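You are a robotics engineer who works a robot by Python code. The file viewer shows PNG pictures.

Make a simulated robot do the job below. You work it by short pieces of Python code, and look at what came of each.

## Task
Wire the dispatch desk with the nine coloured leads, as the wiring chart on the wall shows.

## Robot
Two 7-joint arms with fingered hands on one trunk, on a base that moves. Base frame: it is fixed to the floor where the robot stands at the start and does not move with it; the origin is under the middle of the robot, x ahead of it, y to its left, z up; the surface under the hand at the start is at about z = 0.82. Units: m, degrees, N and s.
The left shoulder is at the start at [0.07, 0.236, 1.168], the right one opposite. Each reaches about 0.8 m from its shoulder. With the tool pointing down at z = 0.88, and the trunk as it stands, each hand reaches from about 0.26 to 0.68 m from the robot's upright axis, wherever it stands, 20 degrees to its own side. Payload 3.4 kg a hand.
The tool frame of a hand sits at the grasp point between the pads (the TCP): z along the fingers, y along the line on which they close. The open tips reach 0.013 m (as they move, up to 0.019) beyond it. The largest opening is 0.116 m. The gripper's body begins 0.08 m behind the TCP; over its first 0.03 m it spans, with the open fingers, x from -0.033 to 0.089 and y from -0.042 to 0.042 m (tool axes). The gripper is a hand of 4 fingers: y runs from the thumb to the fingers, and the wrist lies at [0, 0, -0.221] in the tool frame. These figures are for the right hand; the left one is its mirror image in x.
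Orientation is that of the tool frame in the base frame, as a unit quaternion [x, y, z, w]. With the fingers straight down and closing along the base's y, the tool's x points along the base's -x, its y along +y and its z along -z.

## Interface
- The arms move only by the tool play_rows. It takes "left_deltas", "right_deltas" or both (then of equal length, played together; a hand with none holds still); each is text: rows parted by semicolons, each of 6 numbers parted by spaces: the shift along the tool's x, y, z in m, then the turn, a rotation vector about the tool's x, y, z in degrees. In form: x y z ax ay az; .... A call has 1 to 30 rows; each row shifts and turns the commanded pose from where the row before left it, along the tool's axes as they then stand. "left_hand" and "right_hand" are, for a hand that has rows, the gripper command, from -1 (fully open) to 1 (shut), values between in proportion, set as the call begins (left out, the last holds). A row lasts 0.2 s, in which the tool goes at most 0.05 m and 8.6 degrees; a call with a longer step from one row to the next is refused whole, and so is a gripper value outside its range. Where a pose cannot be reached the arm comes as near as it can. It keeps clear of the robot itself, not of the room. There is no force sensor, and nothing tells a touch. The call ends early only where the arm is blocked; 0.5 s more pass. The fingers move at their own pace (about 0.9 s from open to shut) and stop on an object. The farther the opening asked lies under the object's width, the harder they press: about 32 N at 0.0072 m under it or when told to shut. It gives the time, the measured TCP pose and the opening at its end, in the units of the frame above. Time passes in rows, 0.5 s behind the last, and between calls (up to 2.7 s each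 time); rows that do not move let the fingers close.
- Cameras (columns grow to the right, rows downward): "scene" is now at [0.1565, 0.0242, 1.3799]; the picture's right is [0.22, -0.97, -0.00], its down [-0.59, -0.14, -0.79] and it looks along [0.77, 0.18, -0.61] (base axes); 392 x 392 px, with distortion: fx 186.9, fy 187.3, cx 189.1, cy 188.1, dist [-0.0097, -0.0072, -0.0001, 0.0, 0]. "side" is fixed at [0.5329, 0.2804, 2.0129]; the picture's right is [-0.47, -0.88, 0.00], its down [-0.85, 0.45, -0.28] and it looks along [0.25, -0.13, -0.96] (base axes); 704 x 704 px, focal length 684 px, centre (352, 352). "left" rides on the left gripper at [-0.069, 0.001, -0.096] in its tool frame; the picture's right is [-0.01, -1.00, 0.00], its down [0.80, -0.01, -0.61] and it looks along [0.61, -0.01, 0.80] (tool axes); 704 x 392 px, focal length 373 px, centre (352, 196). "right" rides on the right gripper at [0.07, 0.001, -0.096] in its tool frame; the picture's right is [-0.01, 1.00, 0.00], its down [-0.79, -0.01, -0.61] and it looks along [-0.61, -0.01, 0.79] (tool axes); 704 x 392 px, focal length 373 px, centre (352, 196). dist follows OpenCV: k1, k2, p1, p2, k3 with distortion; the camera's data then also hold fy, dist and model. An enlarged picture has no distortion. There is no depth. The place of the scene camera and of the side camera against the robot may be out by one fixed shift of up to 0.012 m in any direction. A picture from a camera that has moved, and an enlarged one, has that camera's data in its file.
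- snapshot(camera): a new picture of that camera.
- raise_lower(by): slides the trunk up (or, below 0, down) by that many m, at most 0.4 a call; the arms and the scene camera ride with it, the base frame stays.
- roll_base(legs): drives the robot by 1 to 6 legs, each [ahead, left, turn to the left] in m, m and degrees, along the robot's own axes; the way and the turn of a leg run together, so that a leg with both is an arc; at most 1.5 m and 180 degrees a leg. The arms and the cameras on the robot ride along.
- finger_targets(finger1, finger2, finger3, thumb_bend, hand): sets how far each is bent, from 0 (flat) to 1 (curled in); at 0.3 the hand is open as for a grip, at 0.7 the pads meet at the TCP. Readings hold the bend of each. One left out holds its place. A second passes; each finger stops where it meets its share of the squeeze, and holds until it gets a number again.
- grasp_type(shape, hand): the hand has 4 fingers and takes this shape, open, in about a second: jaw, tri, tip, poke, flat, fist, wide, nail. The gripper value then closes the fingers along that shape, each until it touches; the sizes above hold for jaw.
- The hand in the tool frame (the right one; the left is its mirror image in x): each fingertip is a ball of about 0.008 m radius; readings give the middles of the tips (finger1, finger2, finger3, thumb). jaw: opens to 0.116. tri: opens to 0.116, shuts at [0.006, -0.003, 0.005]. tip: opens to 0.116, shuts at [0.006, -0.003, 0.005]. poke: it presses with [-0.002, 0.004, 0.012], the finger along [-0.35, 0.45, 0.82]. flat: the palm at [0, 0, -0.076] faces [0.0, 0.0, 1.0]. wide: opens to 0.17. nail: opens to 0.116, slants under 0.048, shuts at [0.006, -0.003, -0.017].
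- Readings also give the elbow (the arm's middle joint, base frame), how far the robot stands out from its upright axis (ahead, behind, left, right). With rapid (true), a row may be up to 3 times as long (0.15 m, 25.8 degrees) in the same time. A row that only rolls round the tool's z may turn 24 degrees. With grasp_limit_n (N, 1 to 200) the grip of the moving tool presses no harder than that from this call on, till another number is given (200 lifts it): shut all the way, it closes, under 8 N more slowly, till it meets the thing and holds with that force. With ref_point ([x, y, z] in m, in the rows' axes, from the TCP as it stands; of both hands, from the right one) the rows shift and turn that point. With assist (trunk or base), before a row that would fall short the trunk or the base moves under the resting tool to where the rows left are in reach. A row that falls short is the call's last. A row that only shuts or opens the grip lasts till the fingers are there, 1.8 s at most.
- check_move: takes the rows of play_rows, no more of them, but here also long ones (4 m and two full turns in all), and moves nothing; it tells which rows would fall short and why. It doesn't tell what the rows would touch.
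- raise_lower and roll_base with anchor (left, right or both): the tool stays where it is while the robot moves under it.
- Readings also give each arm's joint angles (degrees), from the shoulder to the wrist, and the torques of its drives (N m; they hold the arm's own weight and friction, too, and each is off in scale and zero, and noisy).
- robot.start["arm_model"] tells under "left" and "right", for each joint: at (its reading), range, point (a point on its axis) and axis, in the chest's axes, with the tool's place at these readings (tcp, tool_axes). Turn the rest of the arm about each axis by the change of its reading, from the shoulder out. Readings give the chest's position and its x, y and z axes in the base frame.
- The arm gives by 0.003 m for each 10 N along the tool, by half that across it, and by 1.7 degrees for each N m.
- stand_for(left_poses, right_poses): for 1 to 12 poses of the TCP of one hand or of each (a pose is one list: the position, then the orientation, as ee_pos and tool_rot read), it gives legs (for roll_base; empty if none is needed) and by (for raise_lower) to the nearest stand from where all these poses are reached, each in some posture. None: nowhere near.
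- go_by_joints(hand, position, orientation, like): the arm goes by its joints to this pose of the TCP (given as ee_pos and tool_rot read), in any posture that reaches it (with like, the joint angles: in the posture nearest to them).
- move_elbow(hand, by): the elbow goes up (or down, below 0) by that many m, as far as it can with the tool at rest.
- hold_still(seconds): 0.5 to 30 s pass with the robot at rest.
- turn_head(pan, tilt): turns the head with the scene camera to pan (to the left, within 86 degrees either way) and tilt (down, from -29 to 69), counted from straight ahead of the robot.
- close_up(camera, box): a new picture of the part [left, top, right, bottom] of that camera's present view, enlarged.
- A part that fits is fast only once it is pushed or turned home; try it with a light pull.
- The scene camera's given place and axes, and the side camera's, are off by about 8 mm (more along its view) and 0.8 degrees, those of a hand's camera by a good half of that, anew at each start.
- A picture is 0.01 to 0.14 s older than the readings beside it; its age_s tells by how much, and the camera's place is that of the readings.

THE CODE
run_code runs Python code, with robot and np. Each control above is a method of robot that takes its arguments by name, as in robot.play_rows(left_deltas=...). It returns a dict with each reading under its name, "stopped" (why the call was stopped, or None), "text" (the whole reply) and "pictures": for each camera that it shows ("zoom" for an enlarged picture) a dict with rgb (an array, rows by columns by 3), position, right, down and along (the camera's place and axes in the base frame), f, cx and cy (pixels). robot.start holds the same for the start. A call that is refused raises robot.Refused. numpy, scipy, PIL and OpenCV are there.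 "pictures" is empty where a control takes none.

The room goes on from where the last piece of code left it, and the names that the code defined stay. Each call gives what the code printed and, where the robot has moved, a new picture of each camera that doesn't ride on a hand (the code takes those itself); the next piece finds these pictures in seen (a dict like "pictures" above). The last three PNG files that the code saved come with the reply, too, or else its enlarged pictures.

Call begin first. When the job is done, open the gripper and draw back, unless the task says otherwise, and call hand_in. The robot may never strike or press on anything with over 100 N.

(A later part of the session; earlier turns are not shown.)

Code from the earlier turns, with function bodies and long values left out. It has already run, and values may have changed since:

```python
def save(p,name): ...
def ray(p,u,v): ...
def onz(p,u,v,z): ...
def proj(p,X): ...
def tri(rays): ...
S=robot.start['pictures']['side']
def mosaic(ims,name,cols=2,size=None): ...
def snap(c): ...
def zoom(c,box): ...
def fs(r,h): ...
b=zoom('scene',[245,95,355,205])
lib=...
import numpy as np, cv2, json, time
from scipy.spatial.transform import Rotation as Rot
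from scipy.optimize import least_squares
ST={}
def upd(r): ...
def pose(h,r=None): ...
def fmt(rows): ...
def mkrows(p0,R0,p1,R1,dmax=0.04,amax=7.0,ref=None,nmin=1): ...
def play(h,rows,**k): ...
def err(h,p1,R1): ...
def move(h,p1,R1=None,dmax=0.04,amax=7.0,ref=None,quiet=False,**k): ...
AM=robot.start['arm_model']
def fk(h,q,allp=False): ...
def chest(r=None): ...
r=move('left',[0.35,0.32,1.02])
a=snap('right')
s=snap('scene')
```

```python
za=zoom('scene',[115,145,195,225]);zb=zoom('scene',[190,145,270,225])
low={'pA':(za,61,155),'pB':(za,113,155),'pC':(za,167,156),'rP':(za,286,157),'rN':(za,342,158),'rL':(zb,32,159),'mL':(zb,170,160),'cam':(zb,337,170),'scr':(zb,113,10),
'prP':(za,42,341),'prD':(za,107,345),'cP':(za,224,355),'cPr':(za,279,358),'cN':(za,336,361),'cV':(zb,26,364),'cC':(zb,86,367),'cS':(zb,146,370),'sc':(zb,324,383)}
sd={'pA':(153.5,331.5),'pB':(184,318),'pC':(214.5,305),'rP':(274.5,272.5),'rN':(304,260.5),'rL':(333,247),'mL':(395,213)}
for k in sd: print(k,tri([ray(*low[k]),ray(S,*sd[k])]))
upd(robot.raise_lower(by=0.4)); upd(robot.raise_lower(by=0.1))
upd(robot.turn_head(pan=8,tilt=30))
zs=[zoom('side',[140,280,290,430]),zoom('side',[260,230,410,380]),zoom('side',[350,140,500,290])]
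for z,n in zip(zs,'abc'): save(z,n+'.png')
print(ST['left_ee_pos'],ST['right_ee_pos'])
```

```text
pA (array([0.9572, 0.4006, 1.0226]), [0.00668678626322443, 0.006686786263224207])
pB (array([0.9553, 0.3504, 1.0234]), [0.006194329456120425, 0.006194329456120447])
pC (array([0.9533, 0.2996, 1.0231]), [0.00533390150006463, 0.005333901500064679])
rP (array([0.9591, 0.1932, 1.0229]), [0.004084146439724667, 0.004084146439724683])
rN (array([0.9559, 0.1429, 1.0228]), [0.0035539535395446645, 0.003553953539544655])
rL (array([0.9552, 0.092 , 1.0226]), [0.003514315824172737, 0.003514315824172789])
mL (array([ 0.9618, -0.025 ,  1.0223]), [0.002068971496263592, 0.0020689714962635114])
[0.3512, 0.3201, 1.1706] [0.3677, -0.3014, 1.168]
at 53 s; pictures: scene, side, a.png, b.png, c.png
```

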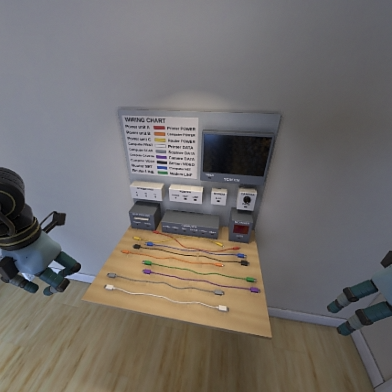

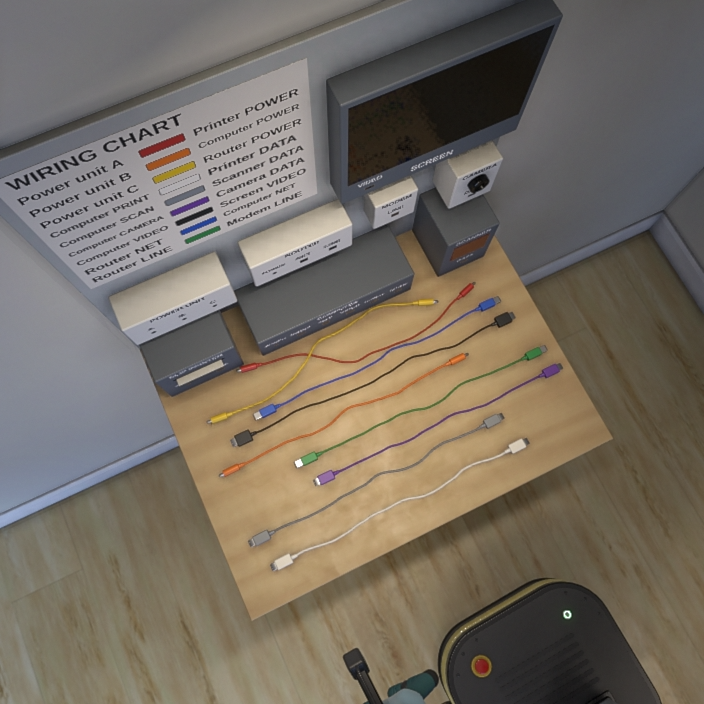

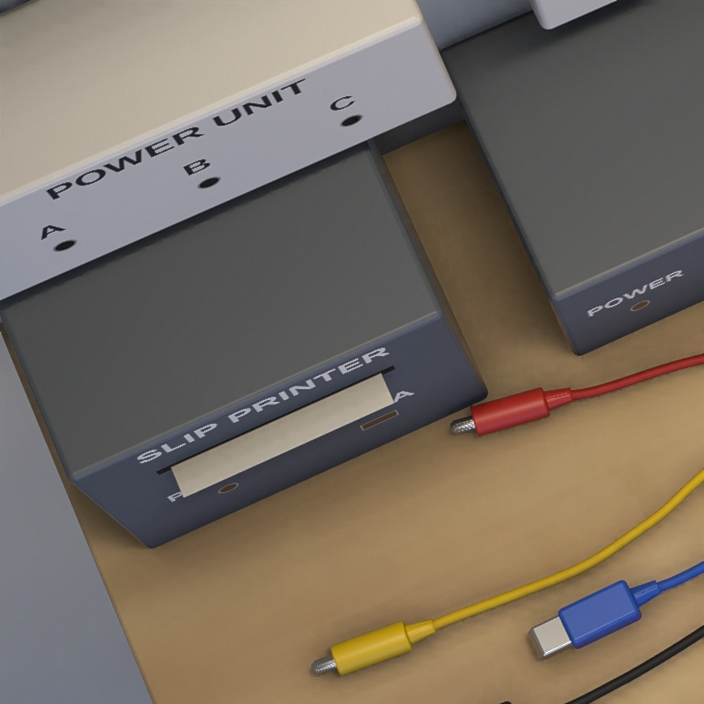

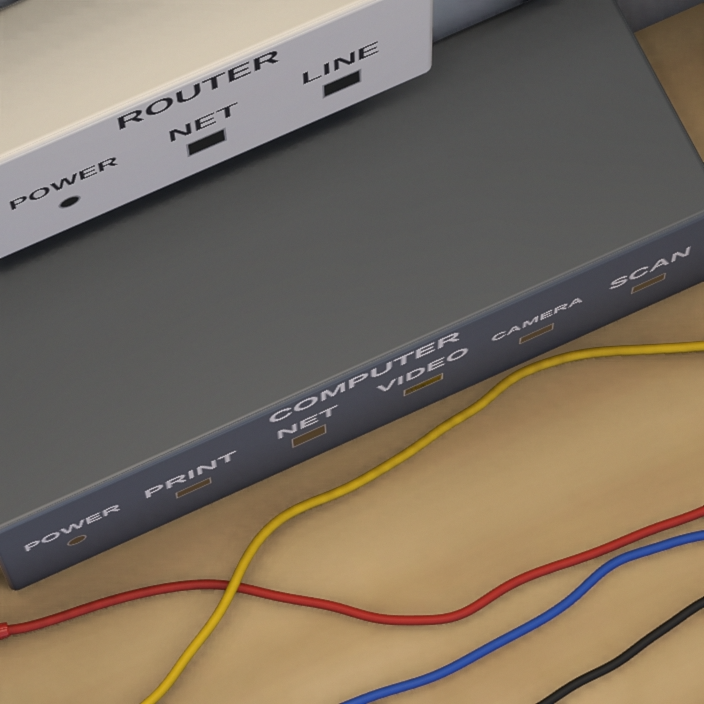

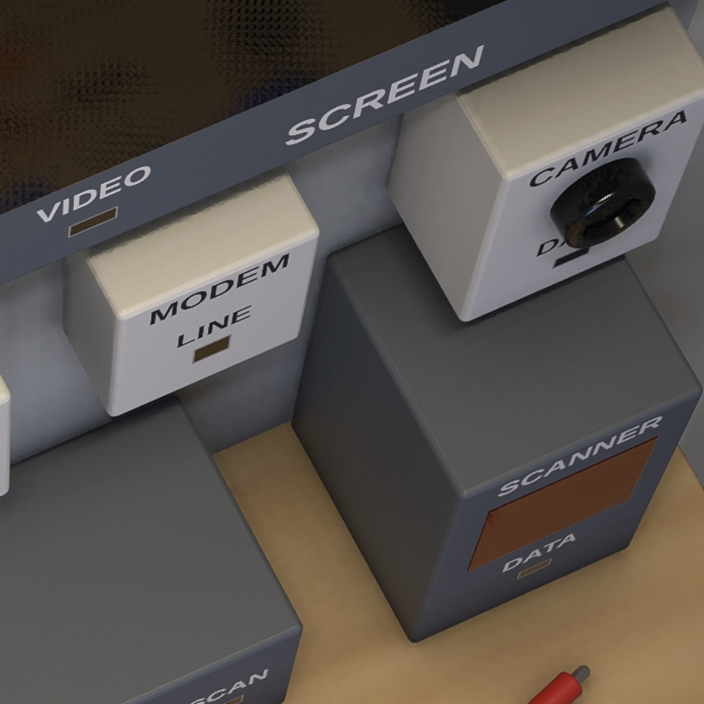

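```python
lib=r'''
SG={'right':1,'left':-1}
def PIN(h): return np.array([-0.019*SG[h],0,0.005])
def ori(h,yaw,tilt,roll=0):
    d=np.array([np.cos(np.radians(yaw)),np.sin(np.radians(yaw)),0]);t=np.radians(tilt);Z=np.array([0,0,1.])
    z=d*np.sin(t)-Z*np.cos(t);x=SG[h]*(d*np.cos(t)+Z*np.sin(t))
    return Rot.from_rotvec(d*np.radians(roll)).as_matrix()@np.array([x,np.cross(z,x),z]).T
def ppose(h,P,yaw,tilt,roll=0):
    R=ori(h,yaw,tilt,roll);return np.array(P,float)-R@PIN(h),R
def ik(h,p,R,base,cz,q0=None,w=0.02):
    Rb=Rot.from_euler('z',base[2],degrees=True).as_matrix();c=np.array([base[0]+0.005,base[1],cz])
    pl=Rb.T@(p-c);Rl=Rb.T@R
    rg=np.array(AM[h]['range']);mid=rg.mean(1);hw=(rg[:,1]-rg[:,0])/2
    q0=np.array([60,50,-60,90,-60,50,-20.]) if q0 is None else np.array(q0,float)
    def f(q):
        a,B=fk(h,q)
        return np.r_[(a-pl)*10,Rot.from_matrix(B@Rl.T).as_rotvec()*2,w*((q-mid)/hw)**3]
    s=least_squares(f,np.clip(q0,rg[:,0]+1,rg[:,1]-1),bounds=(rg[:,0],rg[:,1]),x_scale=50,max_nfev=60)
    q=s.x;a,B,P,A=fk(h,q,True)
    return q,np.linalg.norm(s.fun[:6]),float((hw-np.abs(q-mid)).min()),c+Rb@P[3]
CMD={}
def play(h,rows,**k):
    for i in range(0,len(rows),30):
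        r=upd(robot.play_rows(**{h+'_deltas':fmt(rows[i:i+30])},**k))
        if h in CMD:
            p,R=CMD[h]
            for w in rows[i:i+30]:
                p=p+R@np.array(w[:3]);R=R@Rot.from_rotvec(np.radians(w[3:])).as_matrix()
            CMD[h]=(p,R)
        if r['stopped']:
            print('STOPPED',r['stopped']);CMD.pop(h,None);break
    return r
'''
open('lib2.py','w').write(lib); exec(lib)
for h,P,yaw,base in [('right',(0.88,0.0,0.85),0,(0.3,0.12,0)),('right',(0.88,0.2,0.85),0,(0.3,0.12,0)),('right',(0.88,0.4,0.85),0,(0.3,0.3,0)),('right',(0.93,0.4,1.02),0,(0.3,0.3,0)),('right',(0.93,0.0,1.15),0,(0.3,0.12,0)),
   ('right',(0.83,0.39,0.828),90,(0.3,0.3,0)),('right',(0.83,0.39,0.828),90,(0.3,0.12,0)),('right',(0.6,0.39,0.828),90,(0.1,0.2,0)),('right',(0.6,0.39,0.828),90,(0.2,0.12,0)),
   ('right',(0.83,-0.12,0.828),-90,(0.3,0.4,0)),('right',(0.83,-0.12,0.828),-90,(0.3,0.3,-30)),('left',(0.83,-0.12,0.828),-90,(0.3,0.0,0)),('left',(0.83,-0.12,0.828),-90,(0.3,0.12,0))]:
    for cz in (1.17,1.27):
        q,e,m,el=ik(h,*ppose(h,P,yaw,55),base,cz)
        print(h,P,yaw,base,cz,q.round(0),round(e,3),round(m),el.round(2))
```

```text
right (0.88, 0.0, 0.85) 0 (0.3, 0.12, 0) 1.17 [  88.   33. -120.  106. -164.   63.   18.] 0.001 0 [ 0.61 -0.25  1.15]
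right (0.88, 0.0, 0.85) 0 (0.3, 0.12, 0) 1.27 [  91.   10. -147.   90. -164.   55.   48.] 0.056 0 [ 0.64 -0.15  1.25]
right (0.88, 0.2, 0.85) 0 (0.3, 0.12, 0) 1.17 [  84.   -6. -116.   75. -149.   69.   18.] 0.0 15 [ 0.64 -0.07  1.13]
right (0.88, 0.2, 0.85) 0 (0.3, 0.12, 0) 1.27 [  69.  -12. -121.   56. -159.   60.   22.] 0.0 5 [ 0.61 -0.04  1.16]
right (0.88, 0.4, 0.85) 0 (0.3, 0.3, 0) 1.17 [  82.   -9. -115.   70. -149.   69.   16.] 0.0 14 [0.63 0.13 1.12]
right (0.88, 0.4, 0.85) 0 (0.3, 0.3, 0) 1.27 [  67.  -16. -120.   49. -159.   59.   19.] 0.0 5 [0.6  0.16 1.16]
right (0.93, 0.4, 1.02) 0 (0.3, 0.3, 0) 1.17 [ 101.   -7. -105.   68. -130.   69.   -1.] 0.0 16 [0.64 0.12 1.21]
right (0.93, 0.4, 1.02) 0 (0.3, 0.3, 0) 1.27 [  89.   -9. -110.   63. -141.   65.    5.] 0.0 14 [0.64 0.13 1.26]
right (0.93, 0.0, 1.15) 0 (0.3, 0.12, 0) 1.17 [ 112.   36.  -96.   98. -121.   71.  -21.] 0.0 43 [ 0.59 -0.25  1.26]
right (0.93, 0.0, 1.15) 0 (0.3, 0.12, 0) 1.27 [ 102.   38. -100.  104. -135.   67.  -11.] 0.0 29 [ 0.6  -0.26  1.31]
right (0.83, 0.39, 0.828) 90 (0.3, 0.3, 0) 1.17 [  52.   13.  -64.   63.  -81.   53. -156.] 0.0 16 [0.59 0.03 1.01]
right (0.83, 0.39, 0.828) 90 (0.3, 0.3, 0) 1.27 [  43.    2.  -52.   43.  -90.   54. -172.] 0.084 0 [0.57 0.08 1.08]
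right (0.83, 0.39, 0.828) 90 (0.3, 0.12, 0) 1.17 [  66.  -23.  -90.   21.  -52.   40. -166.] 0.169 0 [0.59 0.02 1.07]
right (0.83, 0.39, 0.828) 90 (0.3, 0.12, 0) 1.27 [  53.  -23.  -80.   19.  -65.   32. -172.] 0.493 0 [0.57 0.02 1.13]
right (0.6, 0.39, 0.828) 90 (0.1, 0.2, 0) 1.17 [  57.    1.  -75.   57.  -81.   43. -148.] 0.0 24 [ 0.4  -0.01  1.03]
right (0.6, 0.39, 0.828) 90 (0.1, 0.2, 0) 1.27 [  45.  -13.  -57.   30.  -90.   46. -172.] 0.063 0 [0.37 0.05 1.1 ]
right (0.6, 0.39, 0.828) 90 (0.2, 0.12, 0) 1.17 [  59.   -4.  -90.   69.  -96.   30. -119.] 0.0 19 [ 0.5  -0.07  1.03]
right (0.6, 0.39, 0.828) 90 (0.2, 0.12, 0) 1.27 [  44.  -13.  -84.   46.  -85.   29. -151.] 0.001 10 [ 0.46 -0.03  1.09]
right (0.83, -0.12, 0.828) -90 (0.3, 0.4, 0) 1.17 [  81.   46. -115.   68. -133.   88.   37.] 0.0 27 [ 0.58 -0.02  1.13]
right (0.83, -0.12, 0.828) -90 (0.3, 0.4, 0) 1.27 [  66.   33. -114.   44. -133.   76.   38.] 0.0 31 [0.59 0.04 1.16]
right (0.83, -0.12, 0.828) -90 (0.3, 0.3, -30) 1.17 [  71.  -22. -111.   12. -136.   77.   19.] 0.262 1 [0.5  0.06 1.08]
right (0.83, -0.12, 0.828) -90 (0.3, 0.3, -30) 1.27 [  62.  -19. -119.   11. -134.   66.   27.] 0.538 4 [0.49 0.05 1.14]
left (0.83, -0.12, 0.828) -90 (0.3, 0.0, 0) 1.17 [  54.    8.  -66.   59.  -80.   51. -155.] 0.0 17 [0.6  0.25 1.02]
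left (0.83, -0.12, 0.828) -90 (0.3, 0.0, 0) 1.27 [  45.   -3.  -53.   38.  -90.   52. -172.] 0.101 0 [0.57 0.2  1.09]
left (0.83, -0.12, 0.828) -90 (0.3, 0.12, 0) 1.17 [  65.  -23.  -82.   16.  -56.   47. -171.] 0.027 0 [0.59 0.22 1.07]
left (0.83, -0.12, 0.828) -90 (0.3, 0.12, 0) 1.27 [  50.  -23.  -56.   18.  -90.   39. -172.] 0.362 0 [0.57 0.23 1.13]
at 53 s; pictures: none, as the robot has not moved
```

```python
lib=r'''
def family(h,p,R,base,cz,n=14,seed=0):
    Rb=Rot.from_euler('z',base[2],degrees=True).as_matrix();c=np.array([base[0]+0.005,base[1],cz])
    pl=Rb.T@(p-c);Rl=Rb.T@R
    rg=np.array(AM[h]['range']);mid=rg.mean(1);hw=(rg[:,1]-rg[:,0])/2
    out=[];sg=SG[h]
    for j3 in np.linspace(-130,0,n):
        for w0 in ([-110,60,0],[-110,60,-120],[-110,60,120],[60,-60,-140],[60,-60,140]):
            def f(x):
                q=np.insert(x,2,j3);a,B=fk(h,q)
                return np.r_[(a-pl)*10,Rot.from_matrix(B@Rl.T).as_rotvec()*2]
            s=least_squares(f,np.array([50,25,80]+w0,float),method='lm',max_nfev=200)
            q=np.insert(s.x,2,j3);q=(q+180)%360-180
            if np.linalg.norm(s.fun)<1e-3:
                m=float((hw-np.abs(q-mid)).min())
                if m>0 and not any(np.abs(q-o[0]).max()<2 for o in out):
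                    out.append((q,m,c+Rb@fk(h,q,True)[2][3]))
    return out
'''
open('lib3.py','w').write(lib); exec(lib)
t=time.time()
for h,P,yaw,base,cz in [('right',(0.88,0.0,0.85),0,(0.25,0.12,0),1.17),('right',(0.88,0.0,0.85),0,(0.25,0.24,0),1.17),('right',(0.88,0.0,0.85),0,(0.25,0.0,0),1.17),('right',(0.83,-0.12,0.828),-90,(0.33,0.3,0),1.17),('right',(0.83,0.39,0.828),90,(0.33,0.3,0),1.17)]:
    print(h,P,yaw,base,cz)
    for q,m,el in family(h,*ppose(h,P,yaw,55),base,cz,n=8): print('   ',q.round(0),round(m),el.round(2))
print(time.time()-t)
```

```text
right (0.88, 0.0, 0.85) 0 (0.25, 0.12, 0) 1.17
    [  96.   24. -130.   93. -157.   52.   23.] 7 [ 0.58 -0.21  1.18]
    [  96.   24. -130.   93.   23.  -52. -157.] 15 [ 0.58 -0.21  1.18]
    [  82.   31. -111.   93. -162.   56.    9.] 2 [ 0.56 -0.24  1.13]
    [  82.   31. -111.   93.   18.  -56. -171.] 1 [ 0.56 -0.24  1.13]
    [ 53.  33. -74.  93.   8. -62. 163.] 9 [ 0.52 -0.24  1.03]
    [ 39.  27. -56.  93.   1. -62. 149.] 23 [ 0.49 -0.22  0.98]
    [ 26.  16. -37.  93.  -6. -62. 133.] 39 [ 0.46 -0.17  0.94]
    [ 17.  -2. -19.  93. -15. -58. 112.] 21 [ 0.43 -0.1   0.92]
right (0.88, 0.0, 0.85) 0 (0.25, 0.24, 0) 1.17
    [  96.   45. -130.   98.   14.  -42. -163.] 9 [ 0.53 -0.18  1.17]
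    [ 68.  53. -93.  98.  15. -46. 171.] 1 [ 0.5 -0.2  1.1]
    [ 53.  52. -74.  98.  14. -48. 161.] 11 [ 0.48 -0.19  1.06]
    [ 39.  47. -56.  98.  13. -50. 149.] 23 [ 0.46 -0.18  1.02]
    [ 26.  38. -37.  98.  11. -53. 134.] 38 [ 0.44 -0.15  0.98]
    [ 17.  23. -19.  98.   7. -55. 115.] 46 [ 0.42 -0.09  0.93]
    [ 13.   1.   0.  98.   1. -57.  90.] 24 [ 0.41 -0.    0.91]
right (0.88, 0.0, 0.85) 0 (0.25, 0.0, 0) 1.17
    [  95.    1. -130.   78. -144.   55.   25.] 17 [ 0.6  -0.22  1.17]
    [  95.    1. -130.   78.   36.  -55. -155.] 17 [ 0.6  -0.22  1.17]
    [  81.    9. -111.   78. -156.   62.   11.] 8 [ 0.59 -0.25  1.12]
    [  81.    9. -111.   78.   24.  -62. -169.] 3 [ 0.59 -0.25  1.12]
    [ 53.  11. -74.  78.   2. -68. 164.] 8 [ 0.55 -0.26  1.01]
    [ 40.   4. -56.  78. -11. -67. 149.] 23 [ 0.51 -0.23  0.97]
    [ 28.  -7. -37.  78. 156.  62. -46.] 8 [ 0.47 -0.19  0.94]
    [ 28.  -7. -37.  78. -24. -62. 134.] 16 [ 0.47 -0.19  0.94]
right (0.83, -0.12, 0.828) -90 (0.33, 0.3, 0) 1.17
    [  92.   37. -130.   83. -120.   94.   54.] 17 [ 0.63 -0.09  1.16]
    [  92.   37. -130.   83.   60.  -94. -126.] 17 [ 0.63 -0.09  1.16]
    [  80.   43. -111.   83. -133.  102.   49.] 13 [ 0.62 -0.1   1.12]
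    [  80.   43. -111.   83.   47. -102. -131.] 13 [ 0.61 -0.1   1.12]
    [  67.   45.  -93.   83. -145.  108.   42.] 7 [ 0.6  -0.11  1.09]
    [  67.   45.  -93.   83.   35. -108. -138.] 7 [ 0.6  -0.11  1.09]
    [  54.   44.  -74.   83. -158.  112.   34.] 3 [ 0.58 -0.11  1.05]
    [  54.   44.  -74.   83.   22. -112. -146.] 3 [ 0.58 -0.11  1.05]
    [  42.   39.  -56.   83.    7. -114. -155.] 1 [ 0.57 -0.09  1.01]
    [  32.   31.  -37.   83.  -11. -114. -167.] 1 [ 0.55 -0.06  0.98]
    [ 24.  18. -19.  83. 148. 109.  -0.] 6 [ 0.53 -0.01  0.94]
    [ 21.   1.   0.  83. 126.  98. -12.] 17 [0.53 0.06 0.93]
    [ 21.   1.   0.  83. -54. -98. 168.] 4 [0.53 0.06 0.93]
right (0.83, 0.39, 0.828) 90 (0.33, 0.3, 0) 1.17
    [  90.   12. -130.   74.    9.   27.  164.] 8 [0.67 0.03 1.15]
    [  79.   19. -111.   74.  -29.   29. -172.] 0 [0.66 0.   1.11]
    [  67.   21.  -93.   74.  -56.   36. -157.] 15 [ 0.65 -0.01  1.07]
    [ 67.  21. -93.  74. 124. -36.  23.] 40 [ 0.65 -0.01  1.07]
    [  55.   20.  -74.   74.  -76.   45. -151.] 21 [ 0.62 -0.    1.02]
    [ 55.  20. -74.  74. 104. -45.  30.] 43 [ 0.62 -0.    1.02]
    [  43.   15.  -56.   74.  -93.   56. -149.] 23 [0.6  0.02 0.98]
    [ 43.  15. -56.  74.  87. -56.  31.] 38 [0.6  0.02 0.98]
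    [  33.    5.  -37.   74. -110.   68. -152.] 20 [0.57 0.06 0.95]
    [ 33.   5. -37.  74.  70. -68.  28.] 28 [0.57 0.06 0.95]
    [  26.   -8.  -19.   74. -128.   80. -159.] 13 [0.55 0.11 0.94]
    [ 26.  -8. -19.  74.  52. -80.  21.] 15 [0.55 0.11 0.94]
2.5136971473693848
at 53 s; pictures: none, as the robot has not moved
```

```python
def base(): return tuple(ST['robot x, y, heading'])
def czz(): return ST['chest position'][2]
for h in ('right','left'):
    p,R=ppose(h,(0.56,-0.25*SG[h],1.15),0,55)
    fam=family(h,p,R,base(),czz(),n=8)
    for q,m,el in fam: print('   ',q.round(0),round(m),el.round(2))
    q=max([f for f in fam if f[0][5]<0],key=lambda f:f[1])[0]
    try:
        r=upd(robot.go_by_joints(hand=h,position=[float(x) for x in p],orientation=[float(x) for x in Rot.from_matrix(R).as_quat()],like=[float(x) for x in q]))
        CMD[h]=(p,R)
        print(r['stopped'],r[h+'_joint angles'],err(h,p,R),r[h+'_elbow'],r['clock'])
    except robot.Refused as e: print('refused',e)
mosaic([snap('left'),snap('right')],'a.png',cols=1)
```

```text
[ 122.   65. -130.  125. -142.   53.   -7.] 17 [ 0.19 -0.47  1.37]
    [ 106.   69. -111.  125. -143.   57.  -14.] 19 [ 0.19 -0.48  1.34]
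    [ 106.   69. -111.  125.   37.  -57.  166.] 6 [ 0.19 -0.48  1.34]
    [  88.   70.  -93.  125. -144.   60.  -19.] 19 [ 0.19 -0.48  1.31]
    [ 88.  70. -93. 125.  36. -60. 161.] 11 [ 0.19 -0.48  1.31]
    [  71.   70.  -74.  125. -145.   63.  -24.] 19 [ 0.19 -0.48  1.29]
    [ 71.  70. -74. 125.  35. -63. 156.] 16 [ 0.19 -0.48  1.29]
    [  54.   67.  -56.  125. -146.   67.  -30.] 18 [ 0.19 -0.48  1.26]
    [ 54.  67. -56. 125.  34. -67. 150.] 19 [ 0.19 -0.48  1.26]
    [  38.   60.  -37.  125. -149.   72.  -38.] 15 [ 0.18 -0.46  1.21]
    [ 38.  60. -37. 125.  31. -72. 142.] 19 [ 0.18 -0.46  1.21]
    [  25.   43.  -19.  125. -156.   80.  -53.] 8 [ 0.18 -0.42  1.14]
    [ 25.  43. -19. 125.  24. -80. 127.] 19 [ 0.18 -0.42  1.14]
    [ 18.   7.   0. 125.   6. -89.  94.] 19 [ 0.18 -0.27  1.07]
None [52.1, 66.7, -53.3, 126.2, 33.4, -67.2, 149.9] (array([0.0007, 0.0011, 0.0001]), array([-0.1504,  0.0261, -0.2074])) [0.1822, -0.4795, 1.2506] 56.6
    [ 122.   64. -130.  125. -143.   53.   -6.] 17 [0.2  0.47 1.38]
    [ 105.   68. -111.  125. -143.   57.  -13.] 19 [0.19 0.48 1.34]
    [ 105.   68. -111.  125.   37.  -57.  167.] 5 [0.19 0.48 1.34]
    [  88.   70.  -93.  125. -144.   60.  -19.] 19 [0.19 0.48 1.31]
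    [ 88.  70. -93. 125.  36. -60. 161.] 11 [0.19 0.48 1.31]
    [  71.   69.  -74.  125. -145.   64.  -24.] 19 [0.19 0.48 1.29]
    [ 71.  69. -74. 125.  35. -64. 156.] 16 [0.19 0.48 1.29]
    [  54.   66.  -56.  125. -147.   67.  -30.] 17 [0.19 0.48 1.25]
    [ 54.  66. -56. 125.  33. -67. 150.] 19 [0.19 0.48 1.25]
    [  38.   59.  -37.  125. -150.   72.  -38.] 14 [0.18 0.46 1.21]
    [ 38.  59. -37. 125.  30. -72. 142.] 19 [0.18 0.46 1.21]
    [  24.   42.  -19.  125. -157.   80.  -54.] 7 [0.18 0.41 1.14]
    [ 24.  42. -19. 125.  23. -80. 126.] 19 [0.18 0.41 1.14]
    [ 18.   6.   0. 125.   5. -88.  93.] 19 [0.18 0.26 1.07]
None [50.5, 66.1, -51.8, 126.2, 32.6, -67.5, 149.5] (array([-0.001 ,  0.0003, -0.0004]), array([-0.0529,  0.2823,  0.1016])) [0.1835, 0.4765, 1.2473] 59.9
at 60 s; pictures: scene, side, a.png
```

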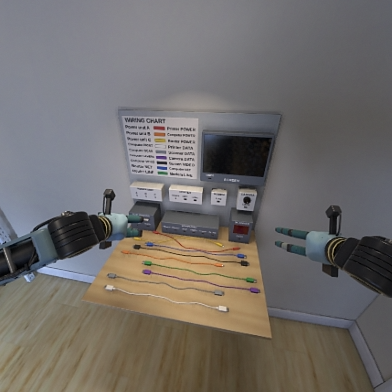

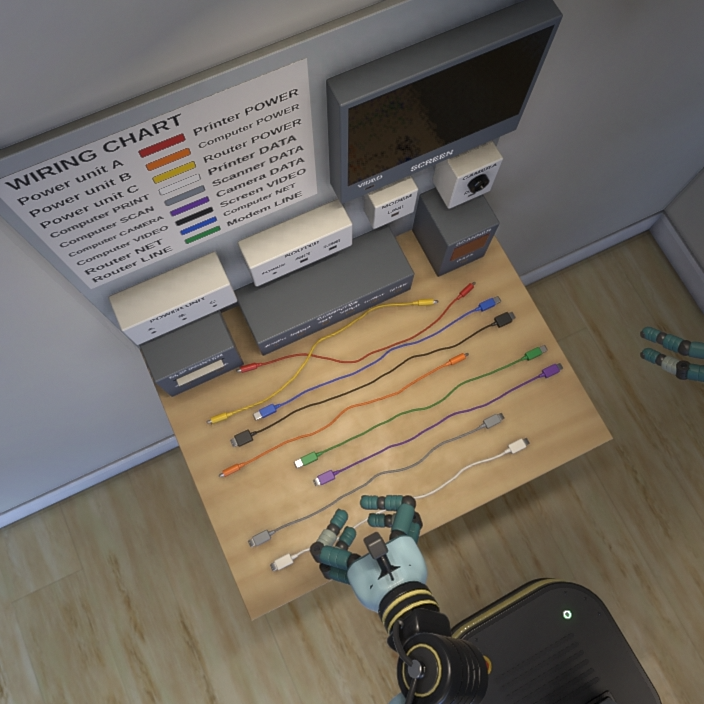

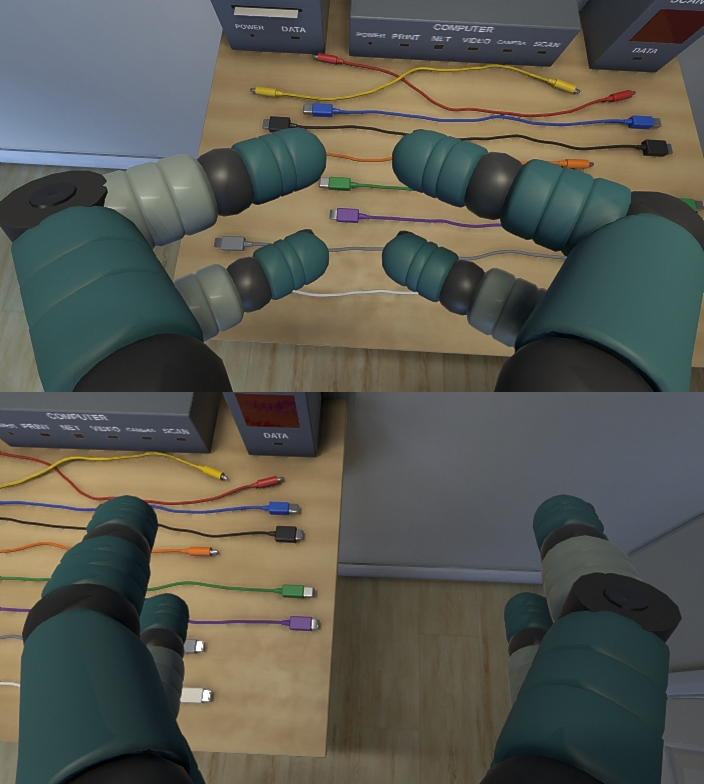

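```python
lib=r'''
def base(): return tuple(ST['robot x, y, heading'])
def czz(): return ST['chest position'][2]
def cpose(h): return CMD[h] if h in CMD else pose(h)
def move(h,p1,R1=None,dmax=0.04,amax=7.0,ref=None,quiet=False,nmin=1,**k):
    if h not in CMD: CMD[h]=pose(h)
    p0,R0=CMD[h]; R1=R0 if R1 is None else R1; p1=np.array(p1,float)
    r=play(h,mkrows(p0,R0,p1,R1,dmax,amax,ref,nmin),**k)
    e=err(h,p1,R1)
    if not quiet or np.linalg.norm(e[0])>0.005: print(h,'err mm',(e[0]*1000).round(1),'deg',e[1].round(2),'q',ST[h+'_joint angles'])
    return r
def pmove(h,P,yaw,tilt,roll=0,**k):
    p,R=ppose(h,P,yaw,tilt,roll);return move(h,p,R,ref=PIN(h),**k)
def roll_to(x,y,hd=0):
    b=base();a=np.radians(b[2]);d=np.array([x-b[0],y-b[1]])
    legs=[[float(d[0]*np.cos(a)+d[1]*np.sin(a)),float(-d[0]*np.sin(a)+d[1]*np.cos(a)),0.0]]
    if abs(hd-b[2])>1.5: legs.append([0.,0.,float(hd-b[2])])
    r=upd(robot.roll_base(legs=legs));b2=base()
    Rz=Rot.from_euler('z',b2[2]-b[2],degrees=True).as_matrix()
    for h in CMD:
        p,R=CMD[h];CMD[h]=(Rz@(p-np.array([b[0],b[1],0]))+np.array([b2[0],b2[1],0]),Rz@R)
    print('base',b2,r['stopped']);return r
def trunk_to(z):
    z0=czz();r=upd(robot.raise_lower(by=float(z-z0)))
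    for h in CMD: CMD[h]=(CMD[h][0]+np.array([0,0,czz()-z0]),CMD[h][1])
    return r
def grip(h,g,**k): return play(h,[[0]*6],**{h+'_hand':g},**k)
'''
open('lib4.py','w').write(lib); exec(lib)
grip('left',-1)
roll_to(0.22,0.11)
trunk_to(1.22)
for h in CMD: print(err(h,*CMD[h]))
pmove('right',(0.80,-0.03,1.0),0,85)
r=robot.snapshot(camera='right');print(r.keys(),r['text'],{k:v for k,v in r['pictures']['right'].items() if k!='rgb'})
print(ST['text'])
save(r['pictures']['right'],'a.png')
```

```text
base (0.2191, 0.1091, 0.0) None
(array([0.0025, 0.0012, 0.0004]), array([-0.1016,  0.0262, -0.1529]))
(array([ 0.0033, -0.0011, -0.0004]), array([-0.1547, -0.0754, -0.0513]))
right err mm [5.  0.4 0.4] deg [-0.01  0.06 -0.16] q [21.0, 36.8, -50.7, 117.6, -38.5, -58.3, 165.8]
dict_keys(['stopped', 'text', 'taken', 'pictures']) taken {'position': array([ 0.704 , -0.0297,  1.096 ]), 'right': array([ 0.002 , -1.    , -0.0096]), 'down': array([-0.6719,  0.0058, -0.7406]), 'along': array([ 0.7406,  0.0079, -0.6719]), 'f': 373.0, 'cx': 352.0, 'cy': 196.0, 'age_s': 0.023}
clock: 67.4
left_ee_pos: [0.7858, 0.3572, 1.071]
left_tool_rot: [0.002, 0.887, 0.0, 0.461]
left_gripper_width: 0.1159
left_shape: nail
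left_bend: [0.3, 0.3, 0.3, 0.28]
left_fingertips: [[-0.0192, 0.0656, 0.0048], [0.0189, 0.0663, 0.0056], [0.0189, -0.065, 0.005], [-0.019, -0.0654, 0.0056]]
left_joint angles: [51.5, 66.1, -52.2, 126.1, 33.3, -67.9, 149.2]
left_joint torques: [8.82, 3.58, 6.73, 1.21, -0.68, 0.37, 0.07]
left_elbow: [0.4034, 0.5851, 1.152]
right_ee_pos: [0.7917, -0.0304, 1.019]
right_tool_rot: [0.737, 0.001, 0.676, -0.001]
right_gripper_width: 0.1154
right_shape: nail
right_bend: [0.3, 0.3, 0.3, 0.23]
right_fingertips: [[0.0191, 0.0656, 0.0047], [-0.0185, 0.0664, 0.0038], [-0.0194, -0.0659, 0.0029], [0.0184, -0.0659, 0.005]]
right_joint angles: [21.0, 36.8, -50.7, 117.6, -38.5, -58.3, 165.8]
right_joint torques: [8.27, 3.29, 5.41, 5.88, -0.92, 0.44, 0.18]
right_elbow: [0.3898, -0.2744, 1.0093]
right joints allow a turn about the tool's z of: [60.0, -360.0]
trunk travel left (down, up): [-0.728, 0.212]
robot x, y, heading: [0.2191, 0.1091, 0.0]
stands out: [0.594, 0.263, 0.55, 0.455]
chest position: [0.2211, 0.1075, 1.2208]
chest axes: [[1.0, -0.0001, -0.0022], [0.0001, 1.0, -0.0005], [0.0022, 0.0005, 1.0]]
head pan, tilt: [8.0, 29.9]
at 67 s; pictures: scene, side, a.png
```

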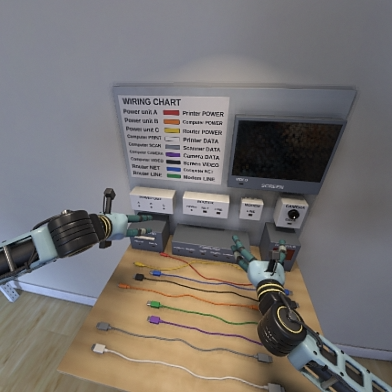

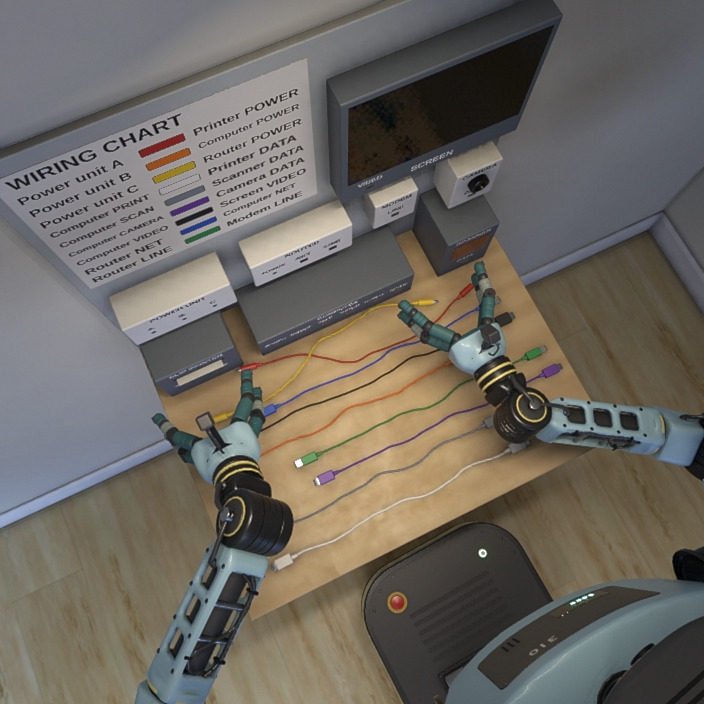

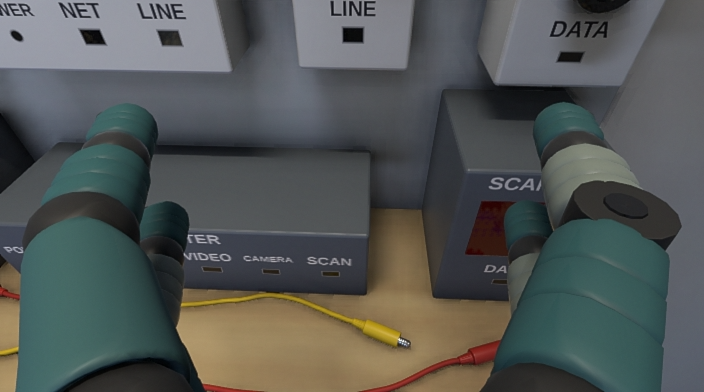

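```python
import pickle
VIEWS=[]
def view(h,tag=None):
    r=play(h,[[0]*6])
    p=snap(h);p['hand']=h;p['pose']=pose(h);p['base']=base();p['q']=ST[h+'_joint angles'];p['tips']=ST[h+'_fingertips'];p['tag']=tag
    return p
CMD.clear()
upd(robot.grasp_type(shape='wide',hand='right'));upd(robot.grasp_type(shape='wide',hand='left'))
pmove('left',(0.72,0.50,1.08),0,55)
plan=[((0.80,-0.12,1.02),0,75,0),((0.78,-0.03,1.13),0,80,0),((0.80,0.05,1.10),15,75,0),((0.79,0.12,1.04),25,70,0),((0.81,0.14,0.93),15,60,0),((0.82,0.05,0.92),0,55,0),
((0.80,0.0,0.94),-15,60,12),((0.79,-0.08,0.94),-20,65,0),((0.80,-0.14,0.93),5,60,-12),((0.74,-0.05,0.98),30,70,-10),((0.72,0.02,1.06),0,80,10),((0.78,0.06,0.98),40,55,0)]
for P,y,t,ro in plan:
    r=pmove('right',P,y,t,ro);print('  elbow',ST['right_elbow'])
    if r['stopped']: break
    VIEWS.append(view('right'))
mosaic(VIEWS,'a.png',cols=3,size=470)
```

```text
left err mm [ 2.6 -0.9 -1.2] deg [ 0.05  0.03 -0.1 ] q [45.7, 106.5, -49.7, 130.0, 56.6, -35.6, 141.2]
right err mm [-0.  -0.1 -2.4] deg [-0.09 -0.11 -0.07] q [14.9, 47.6, -30.3, 124.7, -8.3, -54.8, 149.1]
  elbow [0.3619, -0.324, 1.0386]
right err mm [ 0.2 -2.   2.9] deg [ 0.04 -0.14  0.48] q [31.1, 30.9, -39.0, 131.7, -12.7, -77.6, 139.9]
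  elbow [0.4343, -0.2545, 1.0207]
right err mm [0.8 0.2 0.6] deg [-0.21 -0.11  0.19] q [35.6, 26.1, -42.9, 122.3, -0.5, -66.8, 133.6]
  elbow [0.4531, -0.2314, 1.0254]
right err mm [-0.4 -1.3 -0. ] deg [-0.04 -0.02  0.29] q [36.2, 21.4, -50.6, 114.0, 2.4, -59.6, 131.0]
  elbow [0.4612, -0.2108, 1.0178]
right err mm [-0.6  1.2  0.3] deg [ 0.04 -0.09  0.02] q [34.0, 9.9, -54.8, 94.1, -8.3, -61.2, 138.5]
  elbow [0.4537, -0.1527, 1.0049]
right err mm [-0.6 -0.2 -0.2] deg [-0.46 -0.13  0.15] q [31.4, 13.8, -48.1, 96.8, -9.1, -71.0, 142.4]
  elbow [0.4465, -0.1749, 1.0013]
right err mm [ 1.3  0.1 -0.8] deg [-0.35  0.08 -0.11] q [20.6, 15.3, -40.6, 107.8, -21.3, -73.6, 156.5]
  elbow [0.4047, -0.1829, 0.9781]
right err mm [ 0.1 -1.9  4.1] deg [-0.06  0.03  0.04] q [15.3, 20.1, -37.1, 110.9, -30.1, -76.2, 150.7]
  elbow [0.3808, -0.2064, 0.9742]
right err mm [0.2 0.5 1.5] deg [0.01 0.16 0.24] q [14.9, 43.7, -32.0, 114.3, 0.4, -56.0, 129.1]
  elbow [0.3652, -0.309, 1.0251]
right err mm [-0.5  0.6 -1.1] deg [-0.27 -0.3   0.28] q [8.3, 58.1, -32.0, 129.1, 10.3, -33.1, 125.0]
  elbow [0.3338, -0.3521, 1.0675]
right err mm [-0.3 -1.3  0.5] deg [-0.07 -0.22  0.37] q [3.3, 14.1, -38.6, 135.4, -36.8, -65.5, 140.3]
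  elbow [0.3263, -0.1798, 0.9526]
right err mm [-1.5 -1.2  0.4] deg [-0.07 -0.21  0.26] q [32.6, 30.3, -39.3, 110.1, 38.7, -58.3, 99.2]
  elbow [0.4406, -0.2519, 1.0251]
at 92 s; pictures: scene, side, a.png
```

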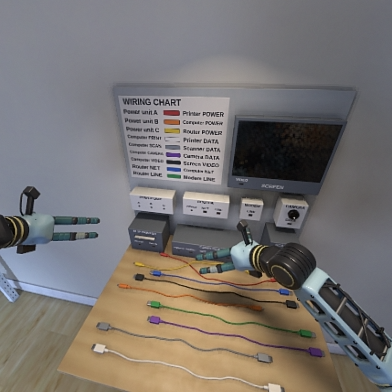

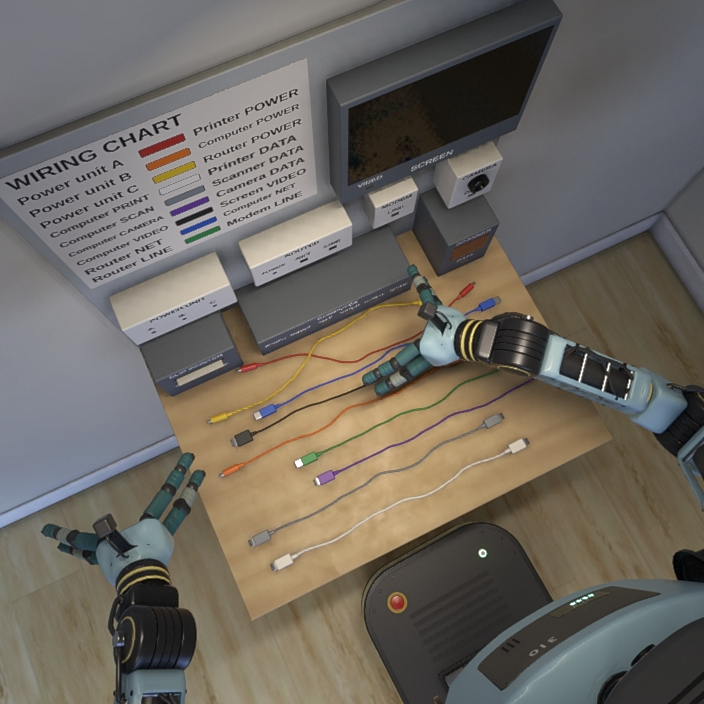

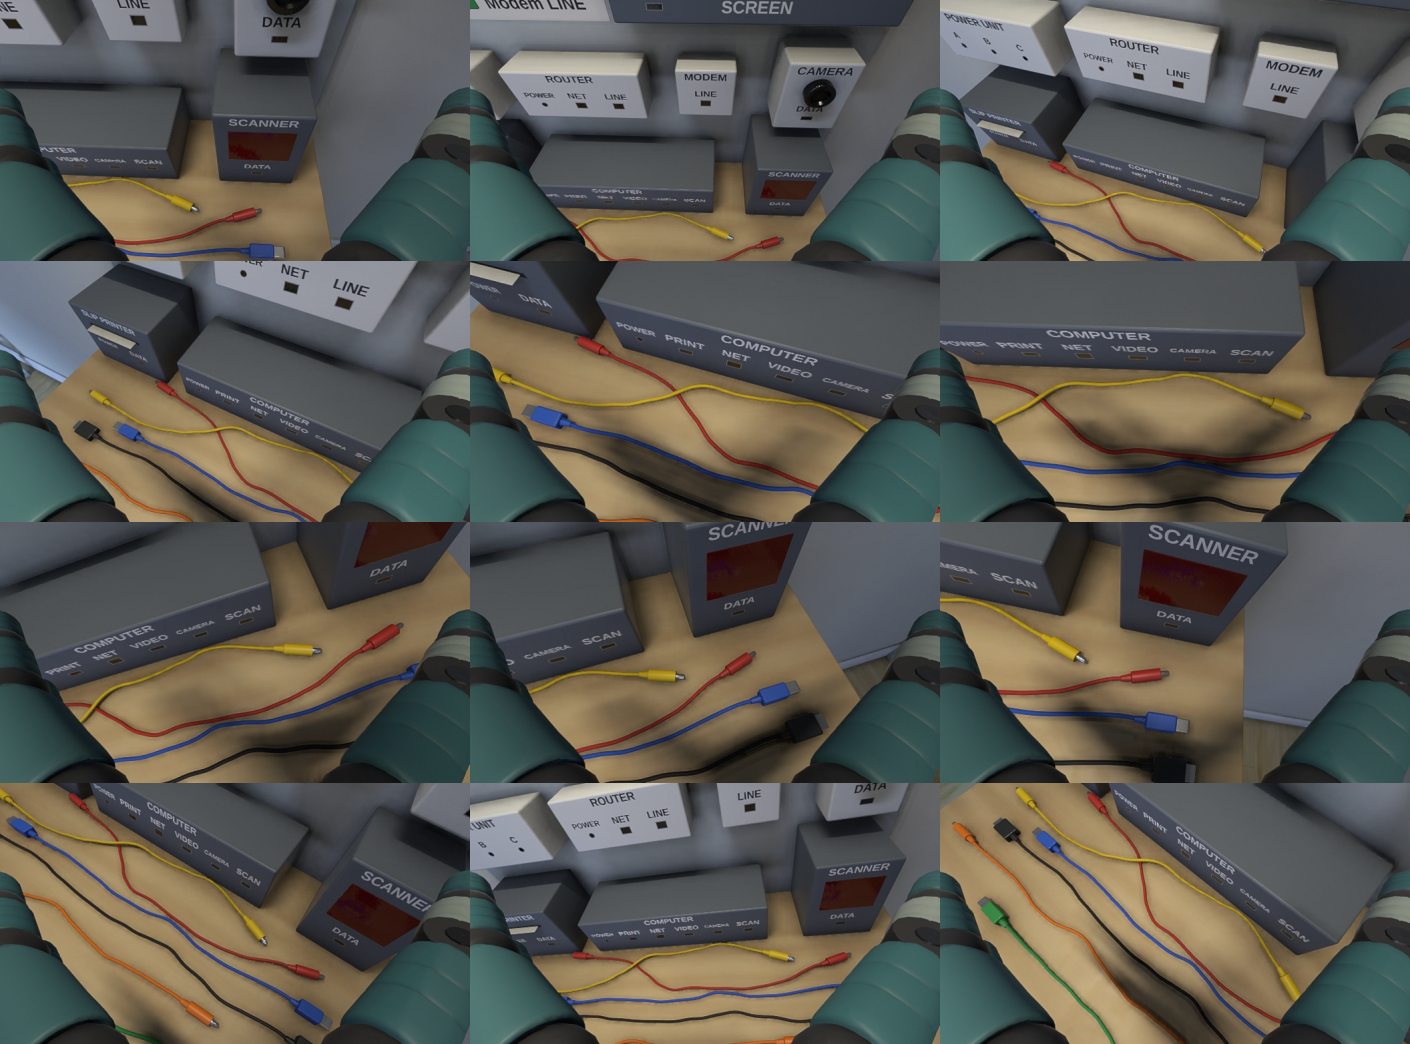

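```python
plan=[((0.74,0.12,0.95),75,55,0),((0.84,0.05,1.09),10,65,0),((0.85,-0.06,1.09),-5,65,0),((0.84,-0.02,1.22),0,70,0),((0.82,-0.08,1.19),15,80,0),((0.83,-0.15,1.07),0,80,0)]
for P,y,t,ro in plan:
    r=pmove('right',P,y,t,ro,quiet=True);print('  elbow',ST['right_elbow'],ST['right_joint angles'])
    if r['stopped']: break
    VIEWS.append(view('right'))
pmove('right',(0.72,-0.28,1.08),0,55)
n0=len(VIEWS)
plan=[((0.80,-0.15,1.02),0,75,0),((0.78,-0.03,1.13),0,80,0),((0.80,0.05,1.10),15,75,0),((0.79,0.12,1.04),25,70,0),((0.81,0.14,0.93),15,60,0),((0.82,0.05,0.92),0,55,0),
((0.80,0.0,0.94),-15,60,12),((0.79,-0.08,0.94),-20,65,0),((0.80,-0.16,0.93),5,65,-12),((0.74,-0.05,0.98),30,70,-10),((0.72,0.02,1.06),0,80,10),((0.78,0.06,0.98),40,55,0),((0.74,0.12,0.95),75,55,0),((0.84,0.05,1.09),10,65,0),((0.85,-0.12,1.09),-5,65,0),((0.82,0.14,1.2),10,80,0),((0.80,-0.13,0.93),0,80,0)]
for P,y,t,ro in plan[:-1]:
    r=pmove('left',(P[0],0.22-P[1],P[2]),-y,t,-ro,quiet=True);print('  elbow',ST['left_elbow'],ST['left_joint angles'])
    if r['stopped']: break
    VIEWS.append(view('left'))
pmove('left',(0.76,0.42,1.08),0,55)
pickle.dump(VIEWS,open('views.pkl','wb'))
mosaic(VIEWS[12:],'a.png',cols=4,size=352)
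```

```text
elbow [0.4645, -0.2455, 1.041] [39.8, 28.4, -45.6, 95.5, 77.4, -57.5, 53.5]
  elbow [0.4861, -0.1819, 1.0364] [42.1, 15.0, -39.2, 108.3, 3.4, -75.4, 126.6]
  elbow [0.4691, -0.2171, 1.036] [38.8, 22.3, -32.4, 111.2, -0.8, -80.2, 131.1]
  elbow [0.5206, -0.189, 1.0891] [55.0, 16.0, -31.6, 111.6, 5.0, -90.5, 124.8]
  elbow [0.4318, -0.2787, 1.0439] [31.7, 34.8, -15.3, 124.9, 24.6, -62.0, 114.3]
  elbow [0.3593, -0.2662, 0.9925] [10.5, 31.0, -11.5, 121.4, -0.7, -48.9, 123.4]
right err mm [-1.5 -1.3 -0.3] deg [ 0.1  -0.08  0.31] q [-6.7, 53.8, 24.6, 130.0, 48.6, -72.0, 110.6]
  elbow [0.3731, 0.5873, 1.1285] [35.9, 68.1, -55.5, 124.6, -8.3, -52.1, 172.7]
  elbow [0.4452, 0.498, 1.0561] [38.4, 39.1, -45.4, 132.5, -8.3, -78.5, 148.1]
  elbow [0.464, 0.4722, 1.0552] [42.0, 33.0, -49.5, 123.0, 1.5, -66.3, 141.7]
  elbow [0.4705, 0.4491, 1.0447] [42.4, 27.7, -57.2, 115.0, 4.1, -58.5, 138.9]
  elbow [0.4708, 0.3856, 1.0241] [39.5, 14.6, -61.8, 95.3, -5.4, -61.8, 145.6]
  elbow [0.4578, 0.4091, 1.0178] [37.1, 19.3, -55.6, 97.6, -4.5, -71.9, 148.9]
  elbow [0.4085, 0.4126, 0.983] [22.3, 18.7, -42.8, 108.3, -19.3, -74.3, 159.0]
  elbow [0.3884, 0.436, 0.9849] [17.6, 23.6, -38.9, 111.1, -27.0, -77.1, 152.7]
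  elbow [0.3512, 0.5497, 1.0496] [12.8, 52.4, -33.6, 114.5, -3.7, -46.6, 139.0]
  elbow [0.3401, 0.5787, 1.0891] [11.7, 62.8, -36.3, 129.2, 6.6, -31.3, 132.2]
  elbow [0.3464, 0.43, 0.9655] [8.4, 22.4, -42.0, 136.8, -33.9, -69.6, 147.2]
  elbow [0.4431, 0.4882, 1.0473] [37.1, 36.5, -45.6, 111.2, 41.0, -54.2, 104.4]
  elbow [0.4679, 0.469, 1.0549] [43.0, 32.3, -51.0, 96.0, 81.5, -53.3, 53.8]
  elbow [0.4929, 0.4205, 1.0513] [46.1, 20.8, -44.1, 109.1, 7.3, -75.0, 132.2]
  elbow [0.4504, 0.5018, 1.0589] [38.9, 38.1, -31.3, 113.9, 11.3, -74.5, 134.3]
  elbow [0.5254, 0.3551, 1.0831] [55.7, 7.2, -51.2, 107.6, -8.2, -79.4, 138.2]
left err mm [0.1 0.5 0.3] deg [-0.1   0.18 -0.05] q [16.5, 56.8, -4.9, 128.5, 37.9, -74.7, 125.4]
at 143 s; pictures: scene, side, a.png
```

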